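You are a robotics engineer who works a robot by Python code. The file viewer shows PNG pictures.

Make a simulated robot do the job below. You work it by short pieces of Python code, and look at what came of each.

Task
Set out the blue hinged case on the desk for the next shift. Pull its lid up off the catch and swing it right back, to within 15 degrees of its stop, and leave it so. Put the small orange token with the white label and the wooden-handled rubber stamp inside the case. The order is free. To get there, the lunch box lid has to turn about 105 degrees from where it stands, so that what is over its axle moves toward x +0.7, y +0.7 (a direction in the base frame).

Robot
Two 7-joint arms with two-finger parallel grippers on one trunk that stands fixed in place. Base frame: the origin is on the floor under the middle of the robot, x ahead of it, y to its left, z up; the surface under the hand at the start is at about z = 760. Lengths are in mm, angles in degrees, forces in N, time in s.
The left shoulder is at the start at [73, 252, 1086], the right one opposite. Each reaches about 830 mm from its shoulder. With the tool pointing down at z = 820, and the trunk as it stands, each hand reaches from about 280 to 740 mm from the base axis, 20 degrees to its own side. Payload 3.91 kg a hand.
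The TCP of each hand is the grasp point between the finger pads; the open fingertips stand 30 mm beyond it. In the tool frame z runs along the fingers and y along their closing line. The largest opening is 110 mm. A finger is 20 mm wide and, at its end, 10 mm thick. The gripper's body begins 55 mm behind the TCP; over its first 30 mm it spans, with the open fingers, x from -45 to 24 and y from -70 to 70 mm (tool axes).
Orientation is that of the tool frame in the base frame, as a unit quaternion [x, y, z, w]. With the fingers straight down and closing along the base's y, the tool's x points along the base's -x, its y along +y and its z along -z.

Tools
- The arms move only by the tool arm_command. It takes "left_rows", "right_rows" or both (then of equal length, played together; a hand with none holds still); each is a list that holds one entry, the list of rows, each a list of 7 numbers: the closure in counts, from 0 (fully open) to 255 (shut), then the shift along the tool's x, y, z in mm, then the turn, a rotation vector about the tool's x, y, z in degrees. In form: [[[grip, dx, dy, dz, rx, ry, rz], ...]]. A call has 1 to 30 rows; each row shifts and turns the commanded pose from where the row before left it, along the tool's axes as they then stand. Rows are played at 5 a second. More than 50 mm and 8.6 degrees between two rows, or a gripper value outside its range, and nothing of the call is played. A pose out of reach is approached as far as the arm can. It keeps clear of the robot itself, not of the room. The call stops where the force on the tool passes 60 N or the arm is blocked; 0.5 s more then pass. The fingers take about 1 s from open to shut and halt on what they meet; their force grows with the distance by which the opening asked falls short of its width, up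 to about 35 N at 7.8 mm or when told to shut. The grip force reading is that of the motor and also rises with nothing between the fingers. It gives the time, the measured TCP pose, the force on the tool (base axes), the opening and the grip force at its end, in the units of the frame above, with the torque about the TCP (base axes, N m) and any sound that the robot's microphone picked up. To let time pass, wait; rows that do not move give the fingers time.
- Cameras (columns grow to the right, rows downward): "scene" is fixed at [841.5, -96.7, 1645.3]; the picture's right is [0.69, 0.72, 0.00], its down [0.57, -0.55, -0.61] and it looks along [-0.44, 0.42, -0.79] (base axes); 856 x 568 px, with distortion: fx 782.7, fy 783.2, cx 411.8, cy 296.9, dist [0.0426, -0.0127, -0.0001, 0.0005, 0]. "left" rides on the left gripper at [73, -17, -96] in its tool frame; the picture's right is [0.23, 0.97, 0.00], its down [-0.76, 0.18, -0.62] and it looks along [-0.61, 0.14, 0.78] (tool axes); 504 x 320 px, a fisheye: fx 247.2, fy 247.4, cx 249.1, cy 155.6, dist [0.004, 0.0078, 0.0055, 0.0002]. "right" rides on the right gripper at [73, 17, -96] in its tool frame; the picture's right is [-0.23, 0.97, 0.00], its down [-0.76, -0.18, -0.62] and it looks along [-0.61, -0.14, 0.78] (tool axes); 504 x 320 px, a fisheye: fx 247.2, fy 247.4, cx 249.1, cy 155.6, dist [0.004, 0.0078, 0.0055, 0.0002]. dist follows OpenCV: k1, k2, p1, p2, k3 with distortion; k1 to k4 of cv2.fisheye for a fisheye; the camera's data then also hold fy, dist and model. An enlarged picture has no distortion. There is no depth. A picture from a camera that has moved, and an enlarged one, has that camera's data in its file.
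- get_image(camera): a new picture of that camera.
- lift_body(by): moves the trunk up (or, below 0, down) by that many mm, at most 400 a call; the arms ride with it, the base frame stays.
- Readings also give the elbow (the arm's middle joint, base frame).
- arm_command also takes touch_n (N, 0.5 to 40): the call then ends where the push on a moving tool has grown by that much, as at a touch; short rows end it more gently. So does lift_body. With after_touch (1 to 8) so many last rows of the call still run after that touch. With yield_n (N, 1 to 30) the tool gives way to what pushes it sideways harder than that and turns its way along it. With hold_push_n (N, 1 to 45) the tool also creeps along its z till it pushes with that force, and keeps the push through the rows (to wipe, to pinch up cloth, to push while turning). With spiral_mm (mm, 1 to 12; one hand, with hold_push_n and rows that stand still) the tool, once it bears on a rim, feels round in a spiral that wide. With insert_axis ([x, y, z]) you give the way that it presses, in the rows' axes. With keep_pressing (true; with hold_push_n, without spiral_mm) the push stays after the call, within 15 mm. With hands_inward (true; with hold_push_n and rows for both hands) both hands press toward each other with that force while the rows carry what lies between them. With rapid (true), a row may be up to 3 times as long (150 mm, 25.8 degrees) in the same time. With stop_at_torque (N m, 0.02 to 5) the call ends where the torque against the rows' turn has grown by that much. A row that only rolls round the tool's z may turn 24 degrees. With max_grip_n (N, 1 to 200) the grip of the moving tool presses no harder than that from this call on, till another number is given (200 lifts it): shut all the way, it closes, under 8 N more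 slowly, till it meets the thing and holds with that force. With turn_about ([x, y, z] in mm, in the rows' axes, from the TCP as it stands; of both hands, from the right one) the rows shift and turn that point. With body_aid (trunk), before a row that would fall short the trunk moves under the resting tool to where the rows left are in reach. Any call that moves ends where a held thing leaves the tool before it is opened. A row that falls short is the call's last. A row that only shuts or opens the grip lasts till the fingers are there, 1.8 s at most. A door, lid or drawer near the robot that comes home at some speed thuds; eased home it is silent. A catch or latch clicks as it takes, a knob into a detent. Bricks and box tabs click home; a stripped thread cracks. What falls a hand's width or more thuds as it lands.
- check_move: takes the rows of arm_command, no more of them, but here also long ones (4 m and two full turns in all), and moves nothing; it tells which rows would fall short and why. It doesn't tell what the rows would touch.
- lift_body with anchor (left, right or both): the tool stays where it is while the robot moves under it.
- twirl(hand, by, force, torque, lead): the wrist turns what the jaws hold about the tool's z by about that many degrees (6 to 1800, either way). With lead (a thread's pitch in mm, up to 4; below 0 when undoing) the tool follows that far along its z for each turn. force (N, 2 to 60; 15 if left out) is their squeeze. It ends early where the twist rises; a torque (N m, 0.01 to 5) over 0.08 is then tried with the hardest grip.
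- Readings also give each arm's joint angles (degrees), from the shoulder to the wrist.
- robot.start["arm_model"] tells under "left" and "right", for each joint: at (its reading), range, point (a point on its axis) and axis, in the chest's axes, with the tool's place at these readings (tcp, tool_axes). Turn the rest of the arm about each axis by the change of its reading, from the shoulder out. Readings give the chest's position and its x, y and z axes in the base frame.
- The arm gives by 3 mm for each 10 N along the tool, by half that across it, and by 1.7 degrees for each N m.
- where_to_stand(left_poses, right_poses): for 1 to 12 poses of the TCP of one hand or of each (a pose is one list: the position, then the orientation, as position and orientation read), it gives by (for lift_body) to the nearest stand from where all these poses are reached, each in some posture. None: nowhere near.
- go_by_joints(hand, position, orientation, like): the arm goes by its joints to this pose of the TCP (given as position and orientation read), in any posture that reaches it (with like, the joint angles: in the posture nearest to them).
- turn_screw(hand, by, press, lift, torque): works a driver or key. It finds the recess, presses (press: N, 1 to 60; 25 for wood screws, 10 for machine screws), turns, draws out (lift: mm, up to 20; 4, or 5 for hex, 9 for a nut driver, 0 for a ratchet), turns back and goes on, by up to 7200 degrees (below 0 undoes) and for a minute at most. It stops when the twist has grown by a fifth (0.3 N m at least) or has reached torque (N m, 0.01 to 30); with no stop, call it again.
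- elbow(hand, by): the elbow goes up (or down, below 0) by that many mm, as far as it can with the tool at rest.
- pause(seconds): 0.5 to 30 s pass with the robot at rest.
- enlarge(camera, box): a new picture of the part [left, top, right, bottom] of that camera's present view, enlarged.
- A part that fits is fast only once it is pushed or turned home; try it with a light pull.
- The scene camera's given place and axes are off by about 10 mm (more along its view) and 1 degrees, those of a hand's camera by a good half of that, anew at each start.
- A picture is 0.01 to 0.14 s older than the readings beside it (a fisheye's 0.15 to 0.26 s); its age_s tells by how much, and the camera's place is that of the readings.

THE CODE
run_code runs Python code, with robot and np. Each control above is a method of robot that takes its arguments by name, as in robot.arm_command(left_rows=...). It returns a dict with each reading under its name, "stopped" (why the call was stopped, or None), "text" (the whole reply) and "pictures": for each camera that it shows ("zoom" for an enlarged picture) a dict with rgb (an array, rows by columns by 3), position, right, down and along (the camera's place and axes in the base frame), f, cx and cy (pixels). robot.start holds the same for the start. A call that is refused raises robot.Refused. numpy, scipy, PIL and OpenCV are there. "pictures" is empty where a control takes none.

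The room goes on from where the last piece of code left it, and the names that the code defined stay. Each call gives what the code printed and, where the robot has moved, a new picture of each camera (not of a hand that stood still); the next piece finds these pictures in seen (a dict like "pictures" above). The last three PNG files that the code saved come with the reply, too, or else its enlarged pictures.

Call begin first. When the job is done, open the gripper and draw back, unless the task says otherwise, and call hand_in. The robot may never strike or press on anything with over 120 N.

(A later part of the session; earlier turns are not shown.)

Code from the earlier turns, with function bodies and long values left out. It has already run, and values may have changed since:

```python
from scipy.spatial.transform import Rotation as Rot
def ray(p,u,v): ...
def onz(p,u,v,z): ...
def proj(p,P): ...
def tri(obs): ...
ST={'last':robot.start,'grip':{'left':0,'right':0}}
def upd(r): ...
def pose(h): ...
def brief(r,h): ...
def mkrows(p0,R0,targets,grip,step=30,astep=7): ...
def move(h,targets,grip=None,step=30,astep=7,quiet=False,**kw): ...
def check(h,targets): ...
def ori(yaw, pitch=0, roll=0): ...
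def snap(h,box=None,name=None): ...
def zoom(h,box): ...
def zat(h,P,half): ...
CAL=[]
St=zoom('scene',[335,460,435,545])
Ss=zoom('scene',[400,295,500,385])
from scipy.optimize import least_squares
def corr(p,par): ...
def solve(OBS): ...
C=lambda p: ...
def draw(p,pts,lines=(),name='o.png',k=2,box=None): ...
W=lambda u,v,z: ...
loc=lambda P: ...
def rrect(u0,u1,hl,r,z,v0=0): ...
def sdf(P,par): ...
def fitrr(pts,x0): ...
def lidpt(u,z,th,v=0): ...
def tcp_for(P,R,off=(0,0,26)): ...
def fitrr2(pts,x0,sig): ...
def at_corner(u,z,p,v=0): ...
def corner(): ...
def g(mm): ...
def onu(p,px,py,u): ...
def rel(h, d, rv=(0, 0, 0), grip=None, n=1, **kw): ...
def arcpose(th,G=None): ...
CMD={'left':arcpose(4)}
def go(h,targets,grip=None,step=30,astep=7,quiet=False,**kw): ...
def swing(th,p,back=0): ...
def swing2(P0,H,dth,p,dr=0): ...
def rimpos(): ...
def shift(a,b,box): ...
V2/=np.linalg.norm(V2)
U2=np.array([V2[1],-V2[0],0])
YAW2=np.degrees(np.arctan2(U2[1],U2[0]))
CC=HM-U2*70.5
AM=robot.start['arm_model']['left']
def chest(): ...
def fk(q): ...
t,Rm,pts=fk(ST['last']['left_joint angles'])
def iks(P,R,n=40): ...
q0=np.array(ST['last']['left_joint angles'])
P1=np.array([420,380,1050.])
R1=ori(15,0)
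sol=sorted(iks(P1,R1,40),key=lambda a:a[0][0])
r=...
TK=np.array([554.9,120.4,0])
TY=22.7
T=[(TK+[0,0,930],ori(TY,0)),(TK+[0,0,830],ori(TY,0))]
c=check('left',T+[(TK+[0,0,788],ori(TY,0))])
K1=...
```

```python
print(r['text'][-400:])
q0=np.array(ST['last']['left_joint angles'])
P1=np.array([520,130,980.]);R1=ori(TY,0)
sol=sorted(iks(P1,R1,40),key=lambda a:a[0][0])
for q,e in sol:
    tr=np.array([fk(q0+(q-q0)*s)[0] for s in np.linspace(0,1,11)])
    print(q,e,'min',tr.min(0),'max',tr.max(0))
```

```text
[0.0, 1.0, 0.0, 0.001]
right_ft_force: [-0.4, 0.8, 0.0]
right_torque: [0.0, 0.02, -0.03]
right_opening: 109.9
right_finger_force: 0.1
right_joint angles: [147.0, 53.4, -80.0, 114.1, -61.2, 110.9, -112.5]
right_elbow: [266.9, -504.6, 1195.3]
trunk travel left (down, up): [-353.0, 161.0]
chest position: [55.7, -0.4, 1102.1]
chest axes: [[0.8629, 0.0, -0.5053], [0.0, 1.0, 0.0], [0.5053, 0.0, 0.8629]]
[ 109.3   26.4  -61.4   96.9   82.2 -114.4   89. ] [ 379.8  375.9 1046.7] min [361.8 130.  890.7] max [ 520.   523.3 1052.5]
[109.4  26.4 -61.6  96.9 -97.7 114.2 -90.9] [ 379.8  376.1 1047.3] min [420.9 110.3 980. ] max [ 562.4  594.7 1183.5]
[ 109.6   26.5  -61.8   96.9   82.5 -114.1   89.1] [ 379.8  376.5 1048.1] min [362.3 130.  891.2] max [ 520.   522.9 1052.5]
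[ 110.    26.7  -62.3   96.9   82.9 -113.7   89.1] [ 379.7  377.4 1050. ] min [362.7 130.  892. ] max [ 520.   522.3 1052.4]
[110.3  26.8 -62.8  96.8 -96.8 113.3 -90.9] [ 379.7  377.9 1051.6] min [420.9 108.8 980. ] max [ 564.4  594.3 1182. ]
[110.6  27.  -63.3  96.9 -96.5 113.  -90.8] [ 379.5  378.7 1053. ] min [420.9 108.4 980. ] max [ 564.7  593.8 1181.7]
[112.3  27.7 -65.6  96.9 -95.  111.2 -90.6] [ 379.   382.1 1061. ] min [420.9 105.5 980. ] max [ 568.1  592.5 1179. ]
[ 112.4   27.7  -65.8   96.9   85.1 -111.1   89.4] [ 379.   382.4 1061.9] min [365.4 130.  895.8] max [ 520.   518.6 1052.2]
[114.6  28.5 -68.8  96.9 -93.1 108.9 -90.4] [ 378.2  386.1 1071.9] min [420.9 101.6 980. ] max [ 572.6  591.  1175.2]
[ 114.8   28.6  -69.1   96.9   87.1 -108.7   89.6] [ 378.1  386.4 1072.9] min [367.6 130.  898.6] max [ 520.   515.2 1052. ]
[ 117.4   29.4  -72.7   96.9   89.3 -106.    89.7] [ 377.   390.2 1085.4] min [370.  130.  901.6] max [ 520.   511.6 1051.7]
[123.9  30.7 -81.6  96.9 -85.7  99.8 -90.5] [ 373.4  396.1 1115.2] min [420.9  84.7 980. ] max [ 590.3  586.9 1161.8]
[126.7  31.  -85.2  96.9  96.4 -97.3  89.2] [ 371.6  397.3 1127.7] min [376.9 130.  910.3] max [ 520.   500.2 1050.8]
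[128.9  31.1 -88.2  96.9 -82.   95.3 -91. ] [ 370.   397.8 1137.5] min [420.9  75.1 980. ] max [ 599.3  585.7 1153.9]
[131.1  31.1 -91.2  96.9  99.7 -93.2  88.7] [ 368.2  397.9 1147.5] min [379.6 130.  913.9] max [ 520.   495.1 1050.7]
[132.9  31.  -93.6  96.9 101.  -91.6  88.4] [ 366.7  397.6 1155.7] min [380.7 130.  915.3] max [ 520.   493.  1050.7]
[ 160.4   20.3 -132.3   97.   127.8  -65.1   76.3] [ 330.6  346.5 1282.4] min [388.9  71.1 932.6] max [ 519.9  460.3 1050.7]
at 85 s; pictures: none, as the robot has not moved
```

```python
go('left',[(np.array([385,490,1030.]),ori(10,0))])
q0=np.array(ST['last']['left_joint angles']);print(q0,ST['last']['left_elbow'])
P1=np.array([510,130,1000.]);R1=ori(TY,0)
sol=sorted(iks(P1,R1,40),key=lambda a:a[0][0])
for q,e in sol:
    if q[4]<0: continue
    tr=np.array([fk(q0+(q-q0)*s)[0] for s in np.linspace(0,1,11)])
    print(q,e,'min',tr.min(0),'max',tr.max(0))
```

```text
left t 86.2 p [ 384.6  488.8 1029.6] x [-0.986, -0.169, -0.006] z [0.005, 0.006, -1.0] F [-1.5, -0.8, 0.4] T [0.03, 0.03, -0.02] open 65.3 gf 0.1 stop None
  >> ["left joints allow a turn about the tool's z of: [200.0, -130.0]"]
[ -42.6   92.1   94.6  111.5   98.6 -110.    34.8] [109.4, 583.5, 1110.4]
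[ 111.8   27.   -62.2   98.1   85.5 -114.6   91. ] [ 378.6  379.3 1064. ] min [340.6 130.  882.8] max [ 510.   542.2 1029.2]
[ 114.2   28.1  -65.5   98.1   87.6 -112.1   91.2] [ 377.5  384.2 1075.4] min [344.  130.  886.7] max [ 510.   539.7 1029.2]
[ 115.1   28.4  -66.8   98.1   88.4 -111.2   91.2] [ 377.   385.9 1079.8] min [345.4 130.  888.2] max [ 510.   538.7 1029.2]
[ 119.6   29.9  -73.    98.1   92.  -106.7   91.2] [ 374.3  392.6 1100.9] min [349.  130.  894.7] max [ 510.   534.3 1029.2]
[130.4  31.5 -87.4  98.1  99.8 -96.6  90.1] [ 365.8  399.9 1149.5] min [355.9 130.  902.6] max [ 510.   524.9 1029.2]
[132.8  31.5 -90.6  98.1 101.6 -94.4  89.7] [ 363.5  400.1 1160.2] min [357.1 130.  904.1] max [ 510.   523.  1029.2]
[134.2  31.5 -92.5  98.1 102.6 -93.2  89.4] [ 362.1  399.9 1166.5] min [357.8 130.  904.9] max [ 510.   521.8 1029.2]
[ 158.3   23.9 -125.5   98.   123.8  -70.8   79.7] [ 329.   364.4 1275.3] min [365.7  80.3 914.8] max [ 510.4  507.7 1029.2]
at 86 s; pictures: scene, left
```

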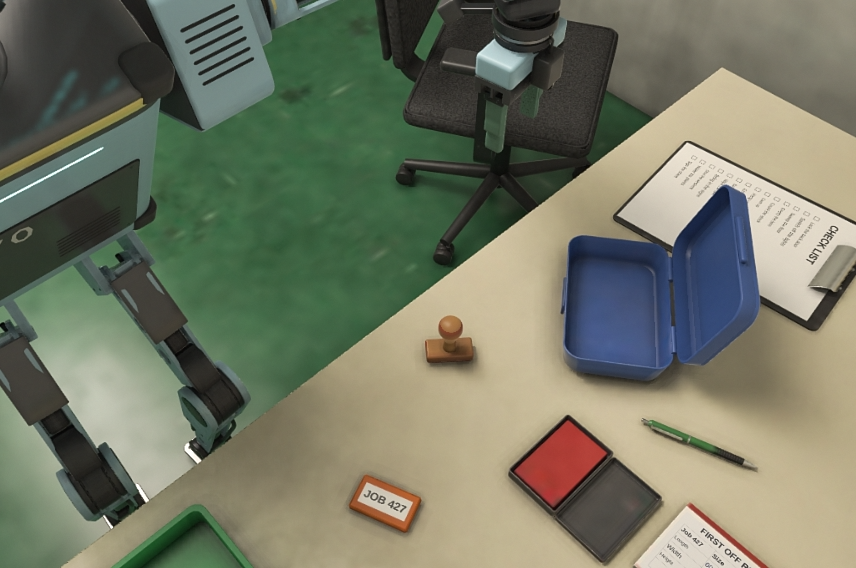

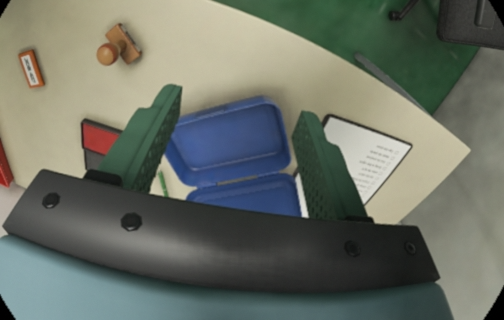

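```python
P1=np.array([385,480,1030.]);R1=ori(10,0)
def iknear(P,R,q1,fix0=True):
    lo,hi=np.array(AM['range']).T
    def res(q):
        t,Rm,_=fk(q);return np.r_[t-P,300*Rot.from_matrix(Rm@R.as_matrix().T).as_rotvec(),0.5*(q[0]-q1[0]),0.01*(q-q1)]
    return least_squares(res,np.clip(q1,lo+1,hi-1),bounds=(lo,hi)).x
q=iknear(P1,R1,np.array([115,87,-63,111.5,98.6,-110,35]));print(q,fk(q)[0])
tr=np.array([fk(q0+(q-q0)*s)[0] for s in np.linspace(0,1,11)]);print(tr.min(0),tr.max(0))
r=upd(robot.go_by_joints(hand='left',position=P1.tolist(),orientation=R1.as_quat().tolist(),like=q.tolist()));brief(r,'left');print(r['left_joint angles'])
CMD['left']=pose('left')
T=[(TK+[0,0,930],ori(TY,0)),(TK+[0,0,830],ori(TY,0))]
c=check('left',T+[(TK+[0,0,788],ori(TY,0))])
```

```text
[ 115.    86.8  -62.1  112.1   98.7 -111.2   36.9] [ 385.  480. 1030.]
[ 373.7  480.  1024.3] [ 385.   498.3 1030.8]
left t 92.4 p [ 383.4  479.9 1030. ] x [-0.985, -0.171, -0.002] z [0.002, -0.002, -1.0] F [0.7, -0.6, 0.6] T [-0.05, -0.01, -0.02] open 65.3 gf 0.0 stop None
[-54.8, 93.3, 109.8, 111.8, 99.8, -112.1, 36.9]
left hand would fall short: row 2, 3, 4 (row 2: joint 2 at its end (1 is at the shoulder); short by 40.0 mm and 1.0 degrees; another posture of the arm reaches the last pose; with body_aid the robot looks for a place from which the rows are in reach)
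at 92 s; pictures: scene, left
```

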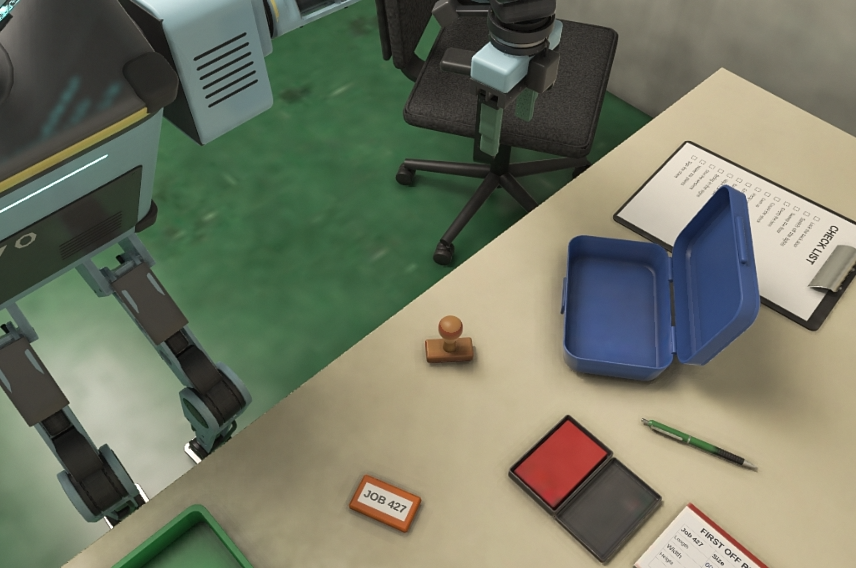

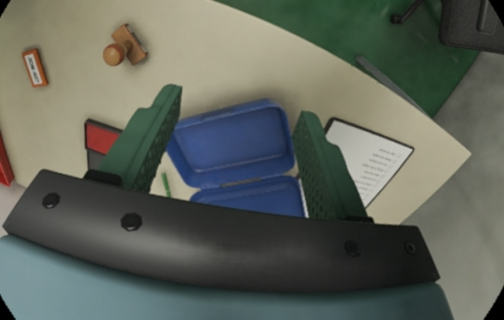

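```python
P1=np.array([510,130,980.]);R1=ori(TY,0)
try:
    r=upd(robot.go_by_joints(hand='left',position=P1.tolist(),orientation=R1.as_quat().tolist(),like=[130.4,31.5,-87.4,98.1,99.8,-96.6,90.1]));brief(r,'left');print(r['left_joint angles'])
except robot.Refused as e: print('refused',e)
CMD['left']=pose('left')
T=[(TK+[0,0,930],ori(TY,0)),(TK+[0,0,830],ori(TY,0))]
c=check('left',T+[(TK+[0,0,788],ori(TY,0))])
```

```text
left t 100.0 p [510.3 128.1 980.8] x [-0.923, -0.384, 0.001] z [-0.003, 0.004, -1.0] F [-0.3, -0.2, 0.8] T [-0.03, -0.03, 0.04] open 65.3 gf 0.1 stop None
[126.7, 31.4, -83.8, 98.9, 96.7, -98.6, 90.9]
every row is in reach
at 100 s; pictures: scene, left
```

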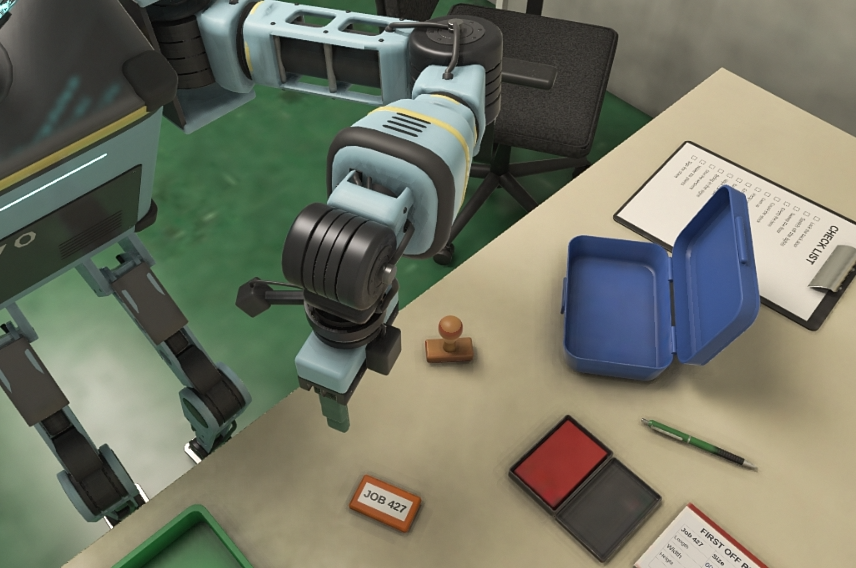

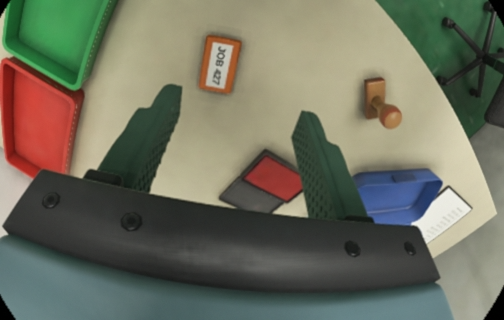

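```python
go('left',[(TK+[0,0,930],ori(TY,0)),(TK+[0,0,815],ori(TY,0))],step=20)
upd(robot.pause(seconds=0.5));print(ST['last']['left_joint angles'],ST['last']['left_elbow'])
K1=zat('left',TK+[0,0,765],100)
K2=zoom('scene',[320,420,470,560])
t,R=pose('left')
print('token in tool',R.inv().apply(TK+[0,0,766]-t))
```

```text
left t 102.5 p [556.5 121.7 813.2] x [-0.922, -0.386, -0.002] z [0.002, -0.002, -1.0] F [-0.3, -0.3, 0.1] T [0.0, 0.0, 0.0] open 65.3 gf 0.0 stop None
  >> ["left joints allow a turn about the tool's z of: [250.0, -90.0]"]
[113.1, 26.7, -93.1, 87.2, 83.4, -83.0, 83.7] [380.5, 375.5, 1044.4]
token in tool [ 0.7 -1.8 49.5]
at 103 s; pictures: scene, left, 200_zoom.png, 201_zoom.png
```

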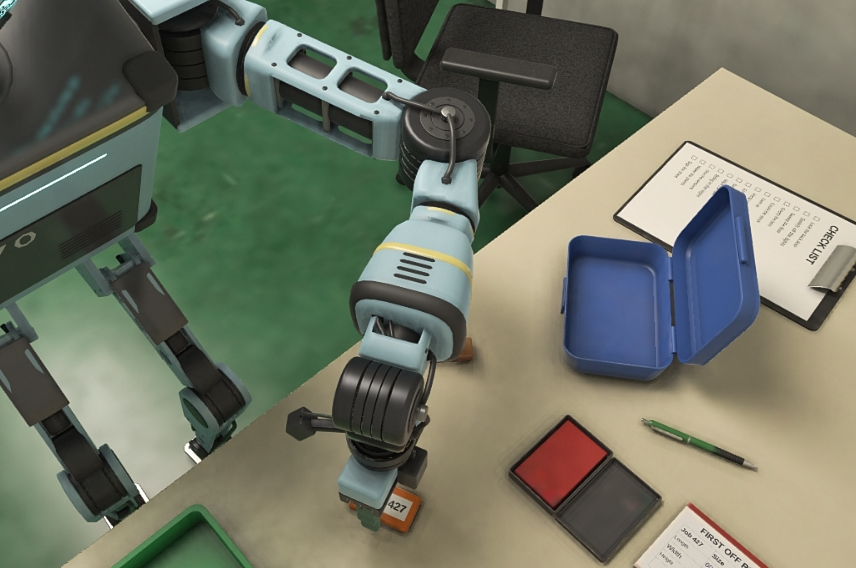

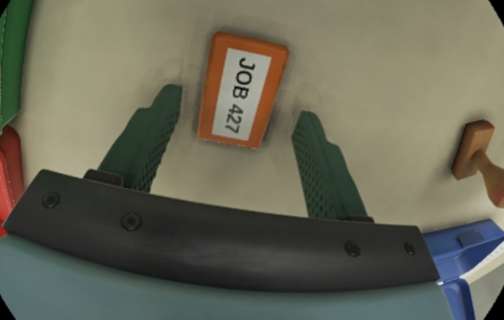

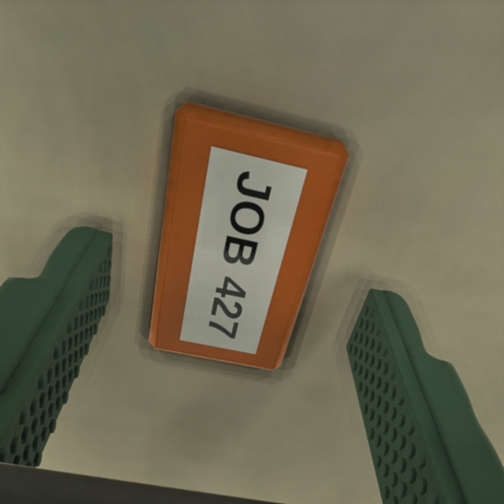

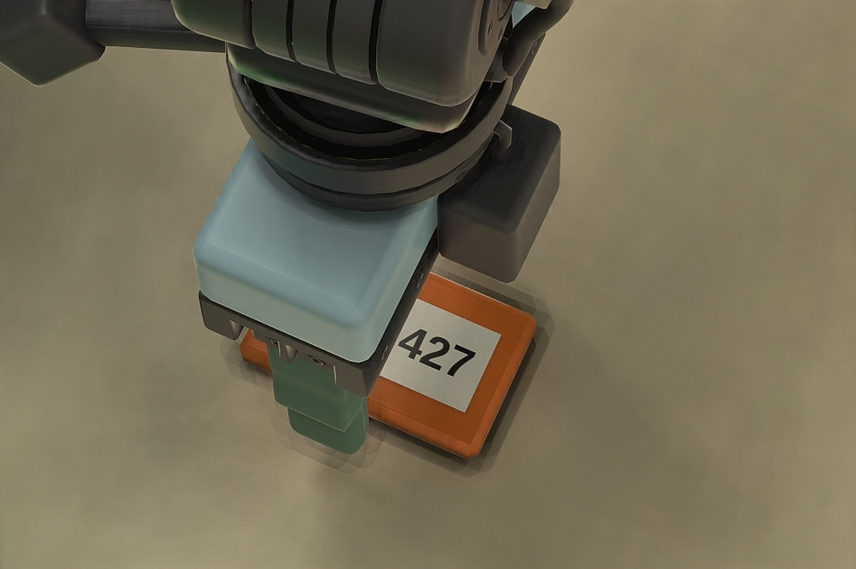

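```python
for n,(u,v),(a,b) in zip('1234',[(307,169),(256,353),(181,340),(211,146)],[(304,149),(616,282),(557,411),(241,274)]):
    print(tri([(C(K1),u,v),(C(St),a,b)]))
tgt=TK+[-1,-1,0]
go('left',[(tgt+[0,0,798],ori(TY,0))],step=10)
r=go('left',[(tgt+[0,0,782],ori(TY,0))],step=1.5,touch_n=3)
zt=pose('left')[0][2];print('touch z',zt,'desk',zt-30)
```

```text
(array([521.9, 120.1, 765.4]), [0.3, 0.3])
(array([577.2, 143.6, 765.4]), [0.3, 0.3])
(array([587.2, 120.7, 765.5]), [0.5, 0.5])
(array([531.8,  97.1, 765.1]), [0.3, 0.3])
left t 103.7 p [554.3 120.9 797.9] x [-0.922, -0.386, -0.001] z [0.003, -0.004, -1.0] F [0.3, 0.5, -0.3] T [0.0, 0.01, -0.01] open 65.3 gf 0.1 stop None
  >> ["left joints allow a turn about the tool's z of: [250.0, -90.0]"]
left t 105.6 p [553.6 121.6 791.1] x [-0.922, -0.386, -0.003] z [0.005, -0.003, -1.0] F [0.2, 0.4, 0.3] T [0.0, -0.04, 0.0] open 65.3 gf 0.0 stop stopped in row 7 (left hand): the force on the tool changed by as much as was asked; the commanded pose now lies on the row's line, as far along as the tool got
  >> ["left joints allow a turn about the tool's z of: [250.0, -90.0]", "stopped in row 7 (left hand): the force on the tool changed by as much as was asked; the commanded pose now lies on the row's line, as far along as the tool got"]
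touch z 791.1 desk 761.1
at 106 s; pictures: scene, left
```

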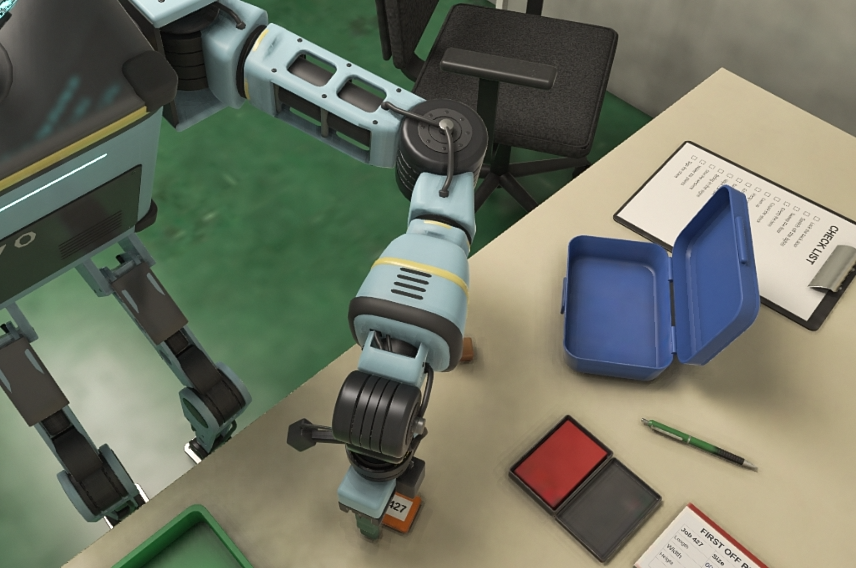

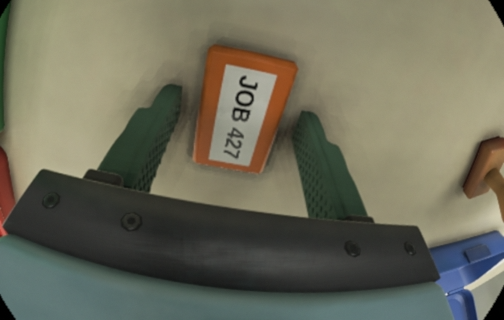

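```python
t,R=CMD['left']
go('left',[(t+[0,0,-0.5],R)])
ST['grip']['left']=255
r=upd(robot.arm_command(left_rows=[[[255,0,0,0,0,0,0]]*4],max_grip_n=15));brief(r,'left')
zg=pose('left')[0][2]
t,R=CMD['left']
go('left',[(t+[0,0,25],R)],step=6)
upd(robot.pause(seconds=0.5))
K1=zat('left',TK+[0,0,790],100)
K2=zoom('scene',[320,420,470,560])
```

```text
left t 105.8 p [553.6 121.6 791.1] x [-0.922, -0.386, -0.003] z [0.005, -0.003, -1.0] F [-0.8, 0.4, 0.0] T [0.05, 0.01, 0.03] open 65.3 gf 0.1 stop None
  >> ["left joints allow a turn about the tool's z of: [250.0, -90.0]"]
left t 108.0 p [553.9 121.5 791. ] x [-0.922, -0.386, -0.004] z [0.004, 0.001, -1.0] F [0.2, -0.2, 1.1] T [-0.02, 0.0, -0.03] open 44.2 gf 12.6 stop None
left t 109.5 p [553.6 120.7 814.4] x [-0.922, -0.386, -0.004] z [0.004, -0.001, -1.0] F [0.3, 0.2, -0.8] T [-0.05, 0.02, -0.03] open 44.2 gf 13.2 stop None
  >> ["left joints allow a turn about the tool's z of: [250.0, -90.0]"]
at 110 s; pictures: scene, left, 211_zoom.png, 212_zoom.png
```

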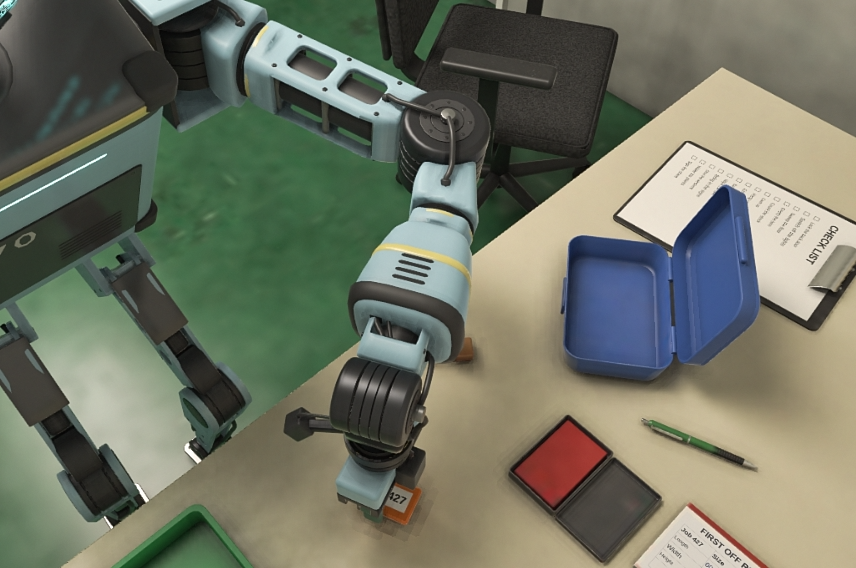

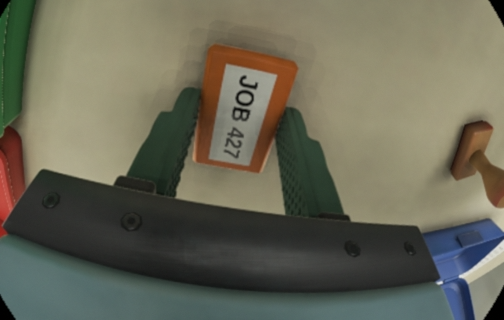

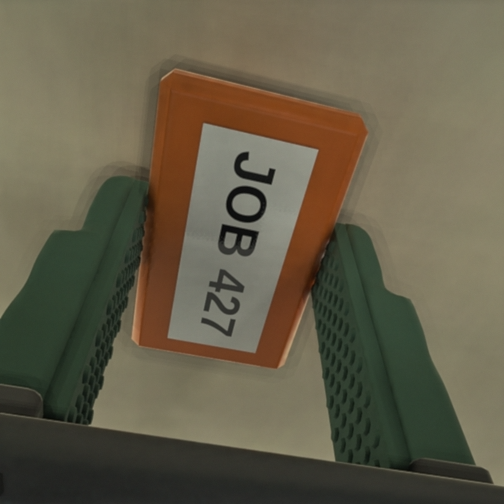

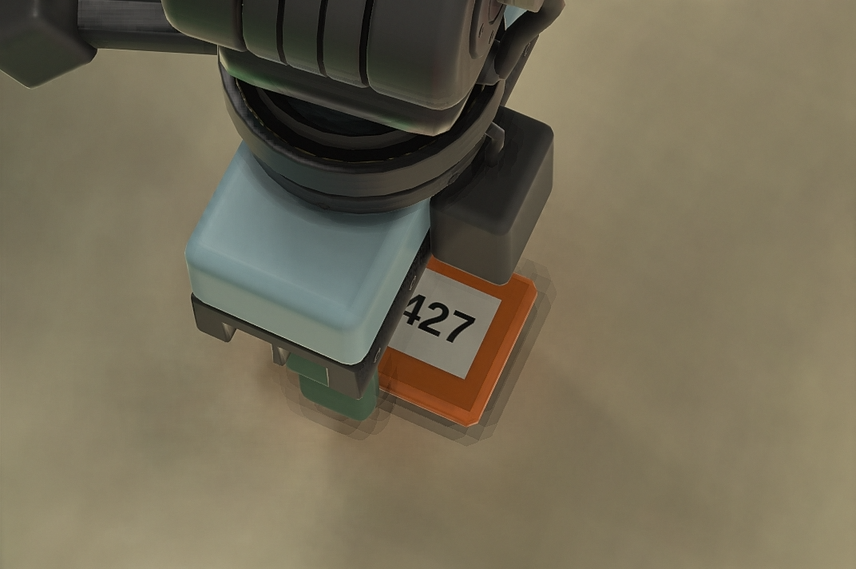

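```python
PT=CC+V2*42-U2*3;PT[2]=0
RC=ori(YAW2,0)
T=[(TK+[0,0,920],ori(TY,0)),(np.array([520,400,920.]),ori(33,0)),(PT-U2*30+[0,0,910],RC),(PT+[0,0,860],RC)]
c=check('left',T+[(PT+[0,0,790],RC)])
if 'every row' in c['text']:
    go('left',T,step=18)
    upd(robot.pause(seconds=0.5));print(ST['last']['left_joint angles'],ST['last']['left_elbow'])
    K1=zat('left',PT+[0,0,790],140)
    K2=zoom('scene',[520,150,780,390])
```

```text
every row is in reach
left t 117.6 p [537.3 557.2 859.1] x [-0.786, -0.618, 0.001] z [0.001, -0.004, -1.0] F [0.5, 0.4, -0.5] T [0.0, -0.01, -0.01] open 44.2 gf 12.6 stop None
  >> ["left joints allow a turn about the tool's z of: [210.0, -130.0]"]
[114.7, 66.9, -88.6, 70.5, 89.3, -85.5, 41.7] [229.6, 547.9, 1071.2]
at 118 s; pictures: scene, left, 219_zoom.png, 220_zoom.png
```

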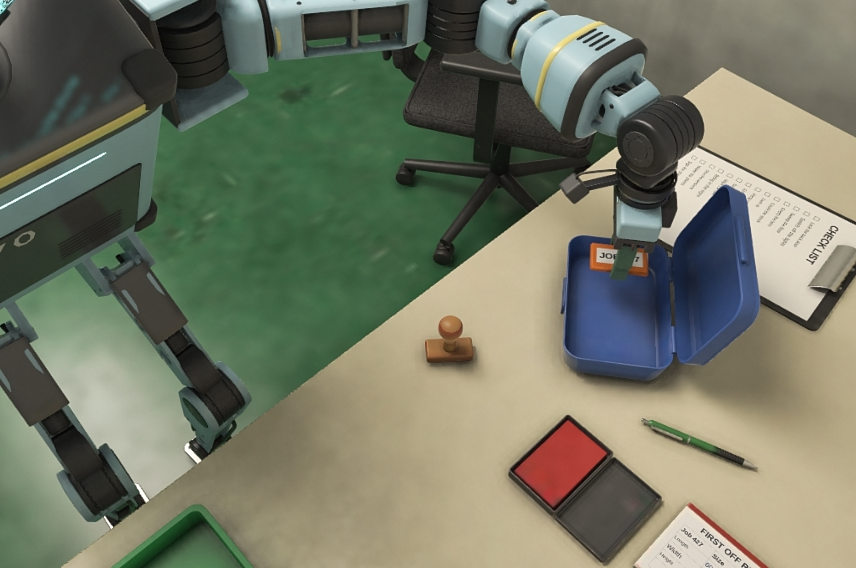

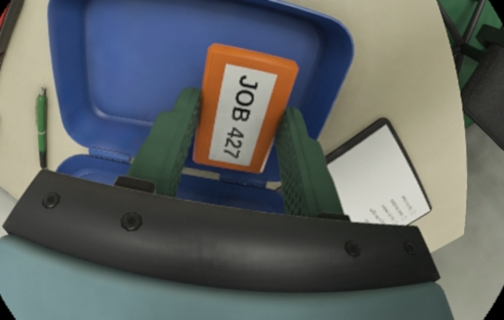

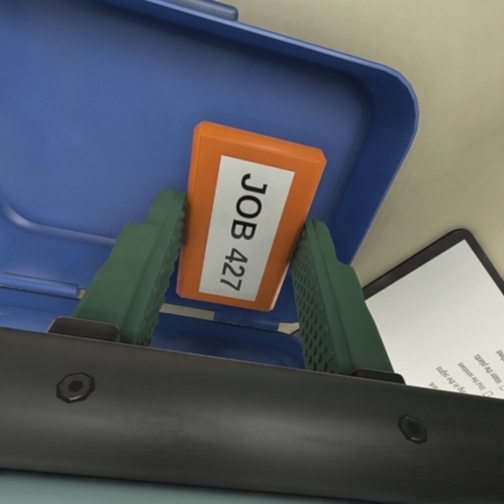

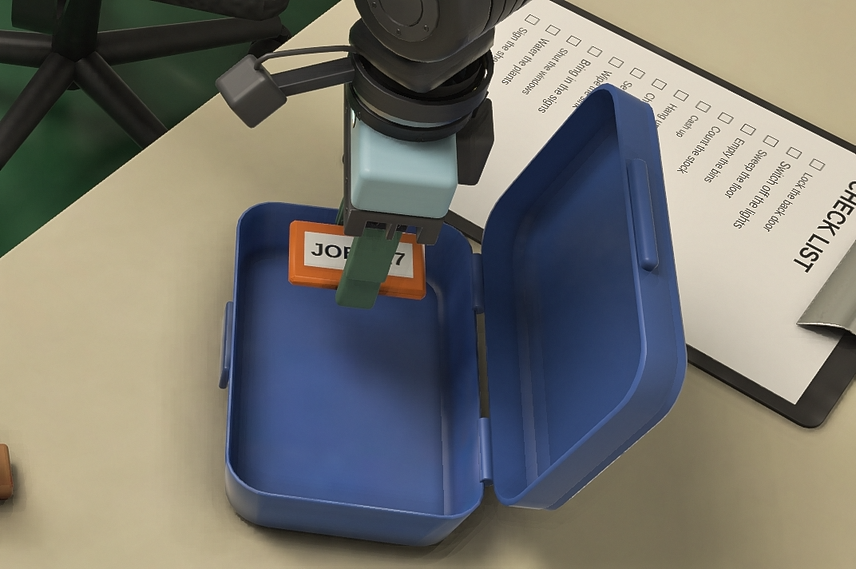

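```python
r=go('left',[(PT+[0,0,803],RC)],step=6,touch_n=4)
if not r['stopped']:
    r=go('left',[(PT+[0,0,788],RC)],step=1.2,touch_n=3)
r=upd(robot.pause(seconds=0.5));brief(r,'left')
K2=zoom('scene',[540,200,720,390])
```

```text
left t 120.8 p [537.5 557.1 802.2] x [-0.786, -0.618, 0.001] z [0.001, -0.004, -1.0] F [0.1, -0.4, -0.9] T [0.03, -0.04, 0.0] open 44.2 gf 12.9 stop None
  >> ["left joints allow a turn about the tool's z of: [210.0, -130.0]"]
left t 123.1 p [537.7 556.4 795.2] x [-0.786, -0.618, 0.001] z [0.001, -0.004, -1.0] F [0.8, 0.3, -0.2] T [0.02, 0.01, -0.02] open 44.2 gf 13.1 stop stopped in row 9 (left hand): the force on the tool changed by as much as was asked; the commanded pose now lies on the row's line, as far along as the tool got
  >> ["left joints allow a turn about the tool's z of: [210.0, -130.0]", "stopped in row 9 (left hand): the force on the tool changed by as much as was asked; the commanded pose now lies on the row's line, as far along as the tool got"]
left t 123.6 p [537.7 556.3 795.2] x [-0.786, -0.618, 0.001] z [0.001, -0.002, -1.0] F [0.1, 0.5, 0.4] T [0.03, 0.01, 0.01] open 44.2 gf 12.4 stop None
at 124 s; pictures: scene, left, 225_zoom.png
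```

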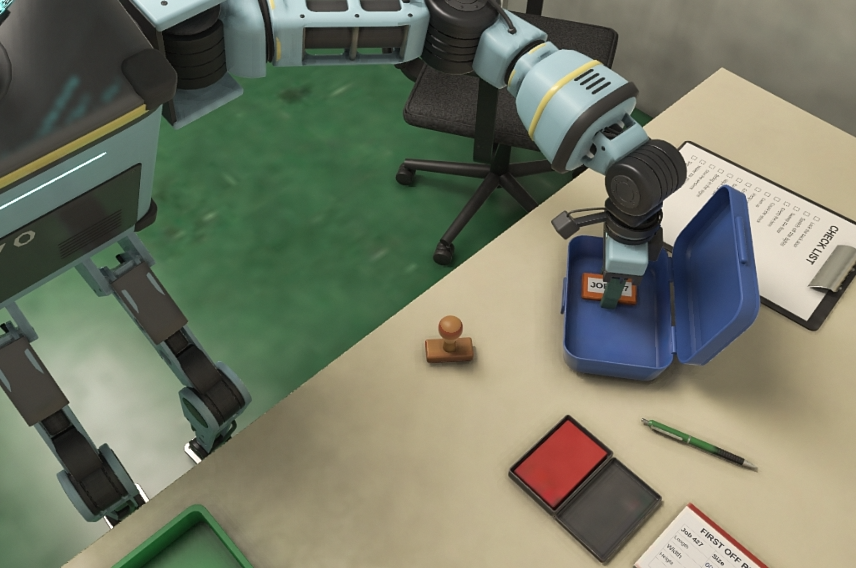

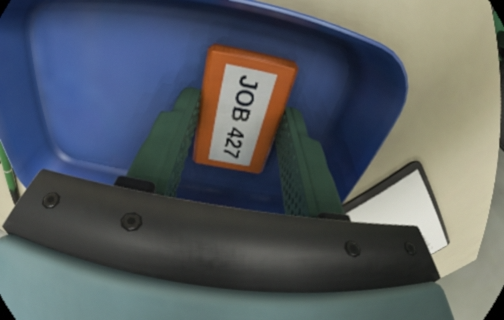

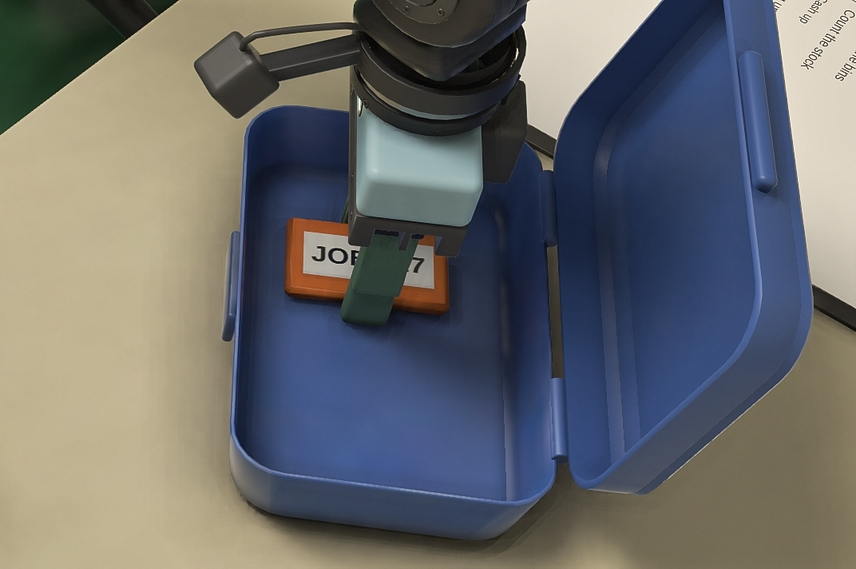

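```python
ST['grip']['left']=g(58)
r=upd(robot.arm_command(left_rows=[[[g(58),0,0,0,0,0,0]]*3]));brief(r,'left')
t,R=CMD['left']
go('left',[(t+[0,0,20],R)],step=7,quiet=True)
go('left',[(PT+[0,0,870],RC),(PT-U2*30+[0,0,910],RC)],step=20)
SP=np.array([458.0,321.0,0]);SY=49.5
T=[(SP+[0,0,915],ori(SY,0)),(SP+[0,0,885],ori(SY,0))]
c=check('left',T+[(SP+[0,0,815],ori(SY,0))])
if 'every row' in c['text']:
    go('left',T,step=20,grip=g(60))
    upd(robot.pause(seconds=0.5));print(ST['last']['left_joint angles'],ST['last']['left_elbow'])
    K1=zat('left',SP+[0,0,800],90)
    K2=zoom('scene',[520,150,780,390])
```

```text
left t 124.6 p [537.7 556.3 795.2] x [-0.786, -0.618, 0.001] z [0.001, -0.004, -1.0] F [-0.2, 0.3, 0.9] T [0.01, 0.03, 0.02] open 58.4 gf 0.1 stop None
left t 127.2 p [513.5 538.9 908.8] x [-0.785, -0.62, -0.002] z [-0.002, 0.006, -1.0] F [-0.2, 0.4, 1.0] T [-0.04, -0.02, -0.01] open 58.4 gf 0.1 stop None
  >> ["left joints allow a turn about the tool's z of: [220.0, -120.0]"]
every row is in reach
left t 130.5 p [458.1 320.3 882.7] x [-0.649, -0.761, 0.002] z [-0.005, 0.002, -1.0] F [0.1, 0.4, 0.6] T [0.0, -0.03, -0.01] open 60.2 gf 0.0 stop None
  >> ["left joints allow a turn about the tool's z of: [270.0, -70.0]"]
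[115.9, 64.5, -87.1, 115.5, 87.7, -90.0, 100.4] [241.8, 540.7, 1077.0]
at 131 s; pictures: scene, left, 234_zoom.png, 235_zoom.png
```

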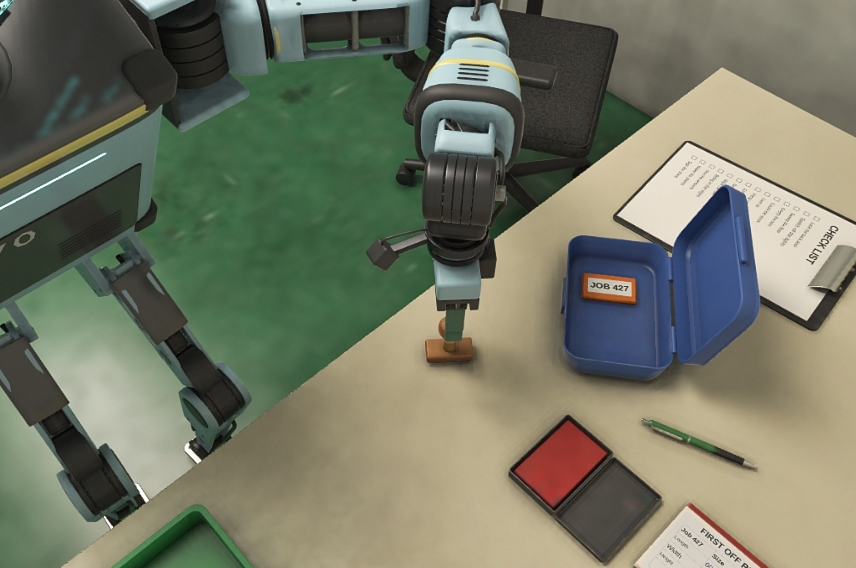

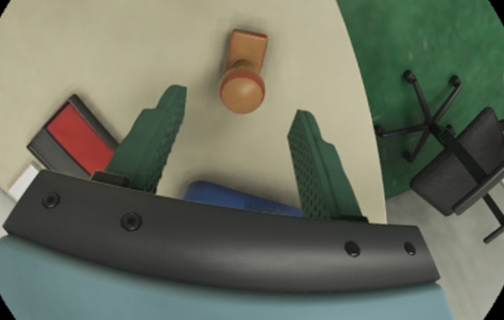

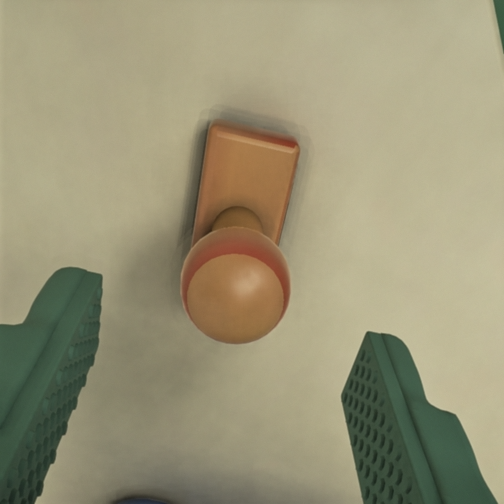

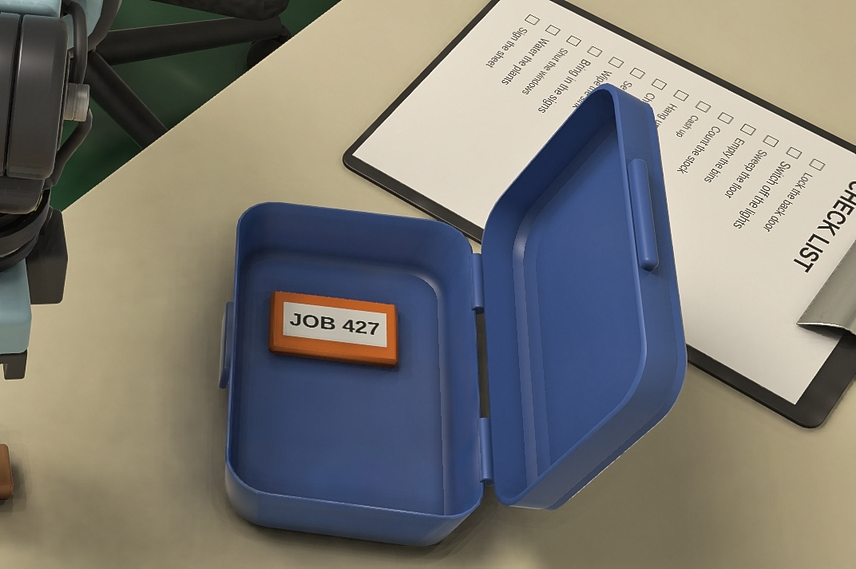

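```python
KN,e=tri([(C(K1),236,285),(C(Ss),431,207),(C(CAL[2]),419,140)]);print(KN,e)
print('knob dia',111/K1['f']*((KN-C(K1)['position'])@C(K1)['along']))
SP=np.array([KN[0],KN[1],0])
r=go('left',[(SP+[0,0,827],ori(SY,0))],step=6,touch_n=4)
if not r['stopped']:
    ST['grip']['left']=255
    r=upd(robot.arm_command(left_rows=[[[255,0,0,0,0,0,0]]*4],max_grip_n=15));brief(r,'left')
    zs=pose('left')[0][2]
    t,R=CMD['left']
    go('left',[(t+[0,0,25],R)],step=6)
    upd(robot.pause(seconds=0.5))
K1=zat('left',SP+[0,0,830],90)
K2=zoom('scene',[390,260,520,390])
```

```text
[457.2 321.1 819. ] [0.1, 0.3, 0.2]
knob dia 31.555044262207144
left t 133.7 p [456.9 321.5 824.4] x [-0.649, -0.761, 0.003] z [-0.008, 0.003, -1.0] F [0.3, 0.2, -0.2] T [0.0, 0.0, -0.01] open 60.2 gf 0.0 stop None
  >> ["left joints allow a turn about the tool's z of: [270.0, -70.0]"]
left t 136.3 p [457.  321.2 826.4] x [-0.65, -0.76, 0.004] z [-0.007, 0.001, -1.0] F [-0.4, 0.5, 0.0] T [0.01, -0.01, 0.0] open 30.5 gf 13.1 stop None
left t 137.6 p [458.  322.2 851.4] x [-0.65, -0.76, 0.004] z [-0.007, 0.001, -1.0] F [-0.4, 0.3, 0.0] T [0.0, 0.01, -0.01] open 30.5 gf 12.6 stop None
  >> ["left joints allow a turn about the tool's z of: [270.0, -70.0]"]
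at 138 s; pictures: scene, left, 242_zoom.png, 243_zoom.png
```

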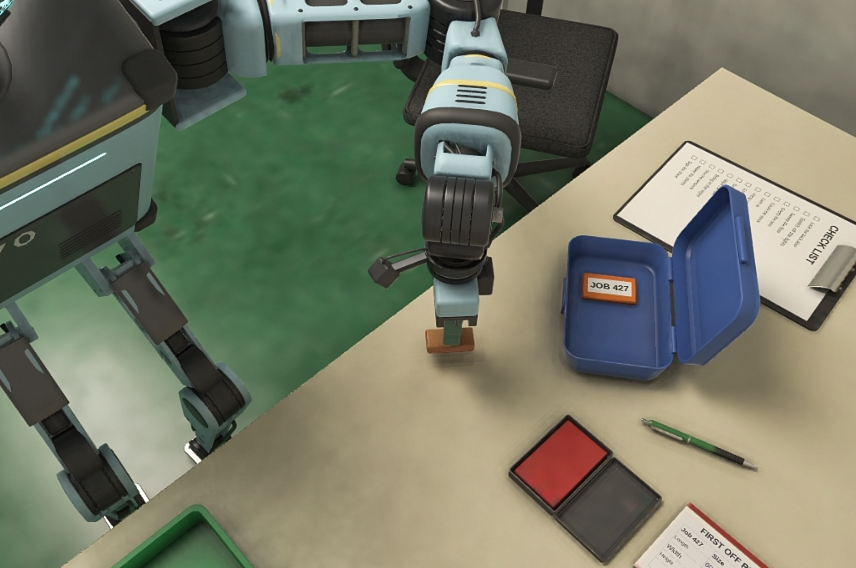

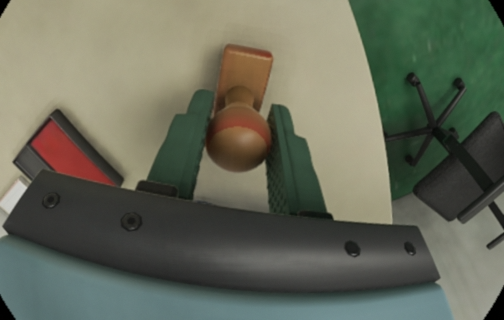

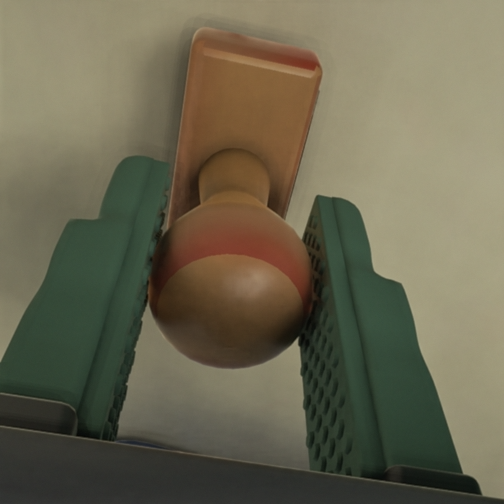

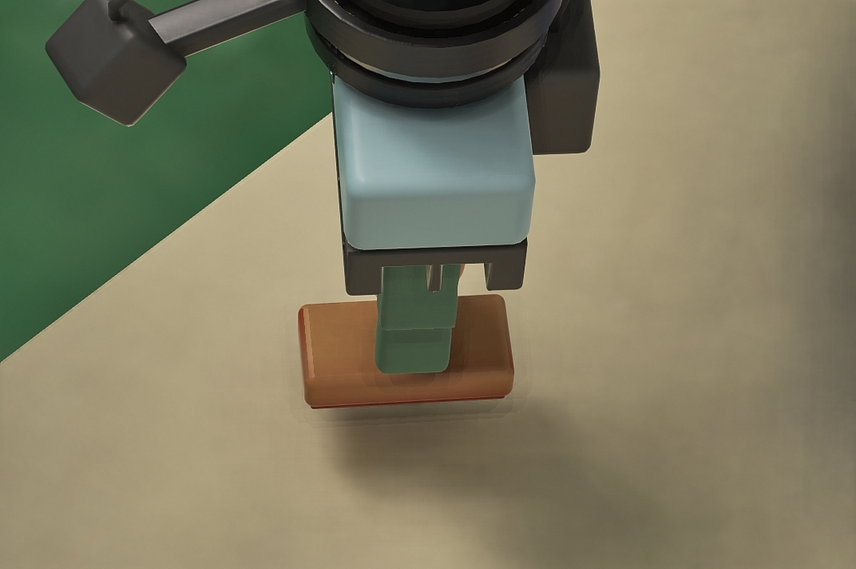

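```python
PS=CC-V2*36-U2*3;PS[2]=0
T=[(SP+[0,0,915],ori(SY,0)),(PS-U2*30+[0,0,915],RC),(PS+[0,0,895],RC)]
c=check('left',T+[(PS+[0,0,825],RC)])
if 'every row' in c['text']:
    r=go('left',T,step=15)
    if not r['stopped']: r=go('left',[(PS+[0,0,839],RC)],step=6,touch_n=4)
    if not r['stopped']: r=go('left',[(PS+[0,0,824],RC)],step=1.2,touch_n=3)
    r=upd(robot.pause(seconds=0.5));brief(r,'left')
K1=zat('left',PS+[0,0,790],120)
K2=zoom('scene',[540,210,720,400])
```

```text
every row is in reach
left t 142.8 p [586.1 496.2 892.4] x [-0.783, -0.622, -0.0] z [-0.004, 0.005, -1.0] F [0.5, -0.4, -0.7] T [0.01, 0.0, 0.02] open 30.5 gf 12.6 stop None
  >> ["left joints allow a turn about the tool's z of: [220.0, -120.0]"]
left t 145.3 p [585.9 497.7 836.7] x [-0.782, -0.623, 0.001] z [-0.003, 0.003, -1.0] F [0.6, -0.4, -1.1] T [-0.01, -0.01, 0.0] open 30.5 gf 12.5 stop None
  >> ["left joints allow a turn about the tool's z of: [220.0, -120.0]"]
left t 147.7 p [585.  497.7 829.7] x [-0.782, -0.623, -0.001] z [-0.001, 0.004, -1.0] F [-0.4, 0.7, 1.2] T [0.01, 0.03, 0.02] open 30.5 gf 12.9 stop stopped in row 10 (left hand): the force on the tool changed by as much as was asked; the commanded pose now lies on the row's line, as far along as the tool got
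  >> ["left joints allow a turn about the tool's z of: [220.0, -120.0]", "stopped in row 10 (left hand): the force on the tool changed by as much as was asked; the commanded pose now lies on the row's line, as far along as the tool got"]
left t 148.2 p [585.  497.8 829.7] x [-0.782, -0.623, -0.001] z [-0.001, 0.004, -1.0] F [-0.5, 0.3, 0.2] T [0.0, -0.01, 0.04] open 30.5 gf 12.8 stop None
at 148 s; pictures: scene, left, 251_zoom.png, 252_zoom.png
```

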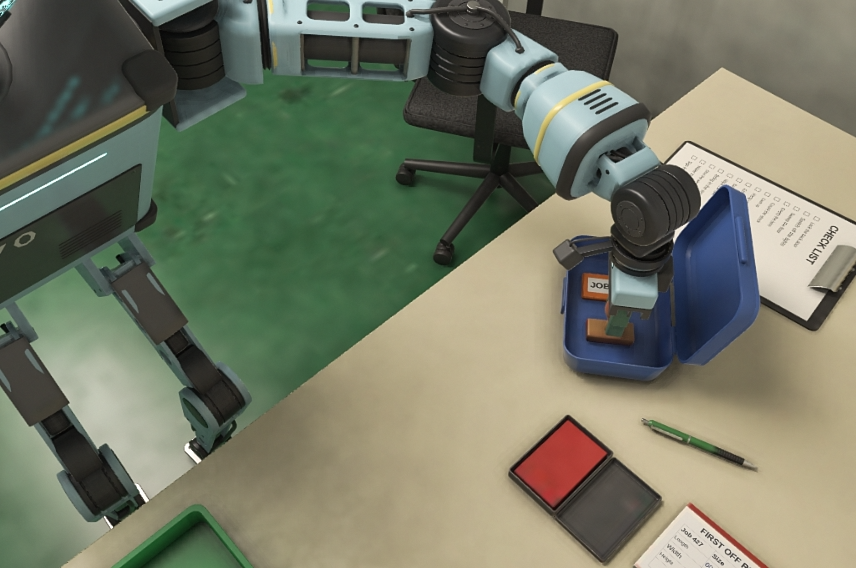

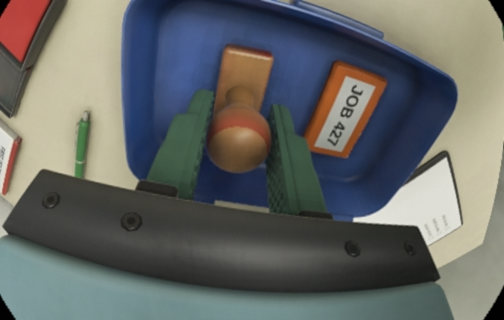

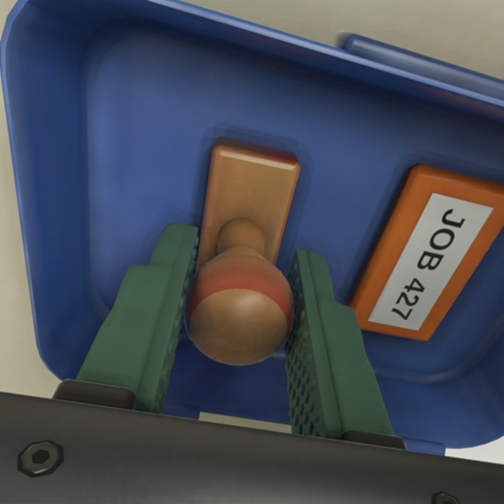

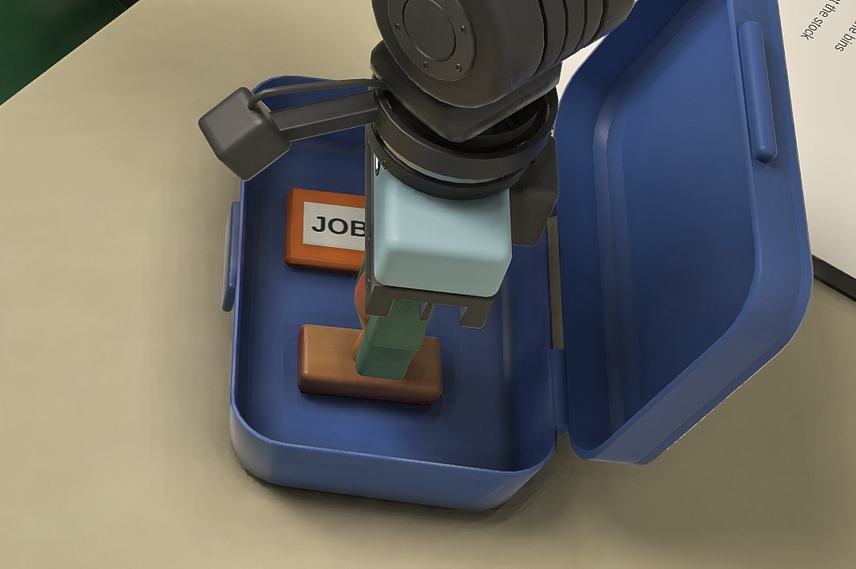

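```python
ST['grip']['left']=g(60)
r=upd(robot.arm_command(left_rows=[[[g(60),0,0,0,0,0,0]]*3]));brief(r,'left')
t,R=CMD['left']
go('left',[(t+[0,0,75],R)],step=10)
T=[(CC*[1,1,0]-U2*20+[0,0,1000],ori(YAW2,5))]
go('left',T,step=20,grip=0,max_grip_n=200)
upd(robot.pause(seconds=2))
F1=zat('left',CC+U2*40+[0,0,80],130)
F2=zoom('scene',[540,170,790,390])
```

```text
left t 149.4 p [585.3 497.1 830. ] x [-0.782, -0.623, -0.001] z [-0.001, 0.004, -1.0] F [-0.5, 0.5, -0.4] T [-0.03, -0.01, -0.03] open 60.5 gf 0.0 stop None
left t 151.4 p [584.3 497.5 904.3] x [-0.782, -0.623, -0.001] z [-0.001, 0.004, -1.0] F [-0.2, -0.6, 0.2] T [-0.01, 0.02, 0.02] open 60.5 gf 0.1 stop None
  >> ["left joints allow a turn about the tool's z of: [220.0, -120.0]"]
left t 153.1 p [ 551.5  512.9 1000.5] x [-0.782, -0.618, -0.083] z [0.064, 0.052, -0.997] F [-0.1, -0.2, 0.5] T [-0.02, 0.01, 0.0] open 109.7 gf 0.0 stop None
  >> ["left joints allow a turn about the tool's z of: [220.0, -120.0]"]
at 155 s; pictures: scene, left, 259_zoom.png, 260_zoom.png
```

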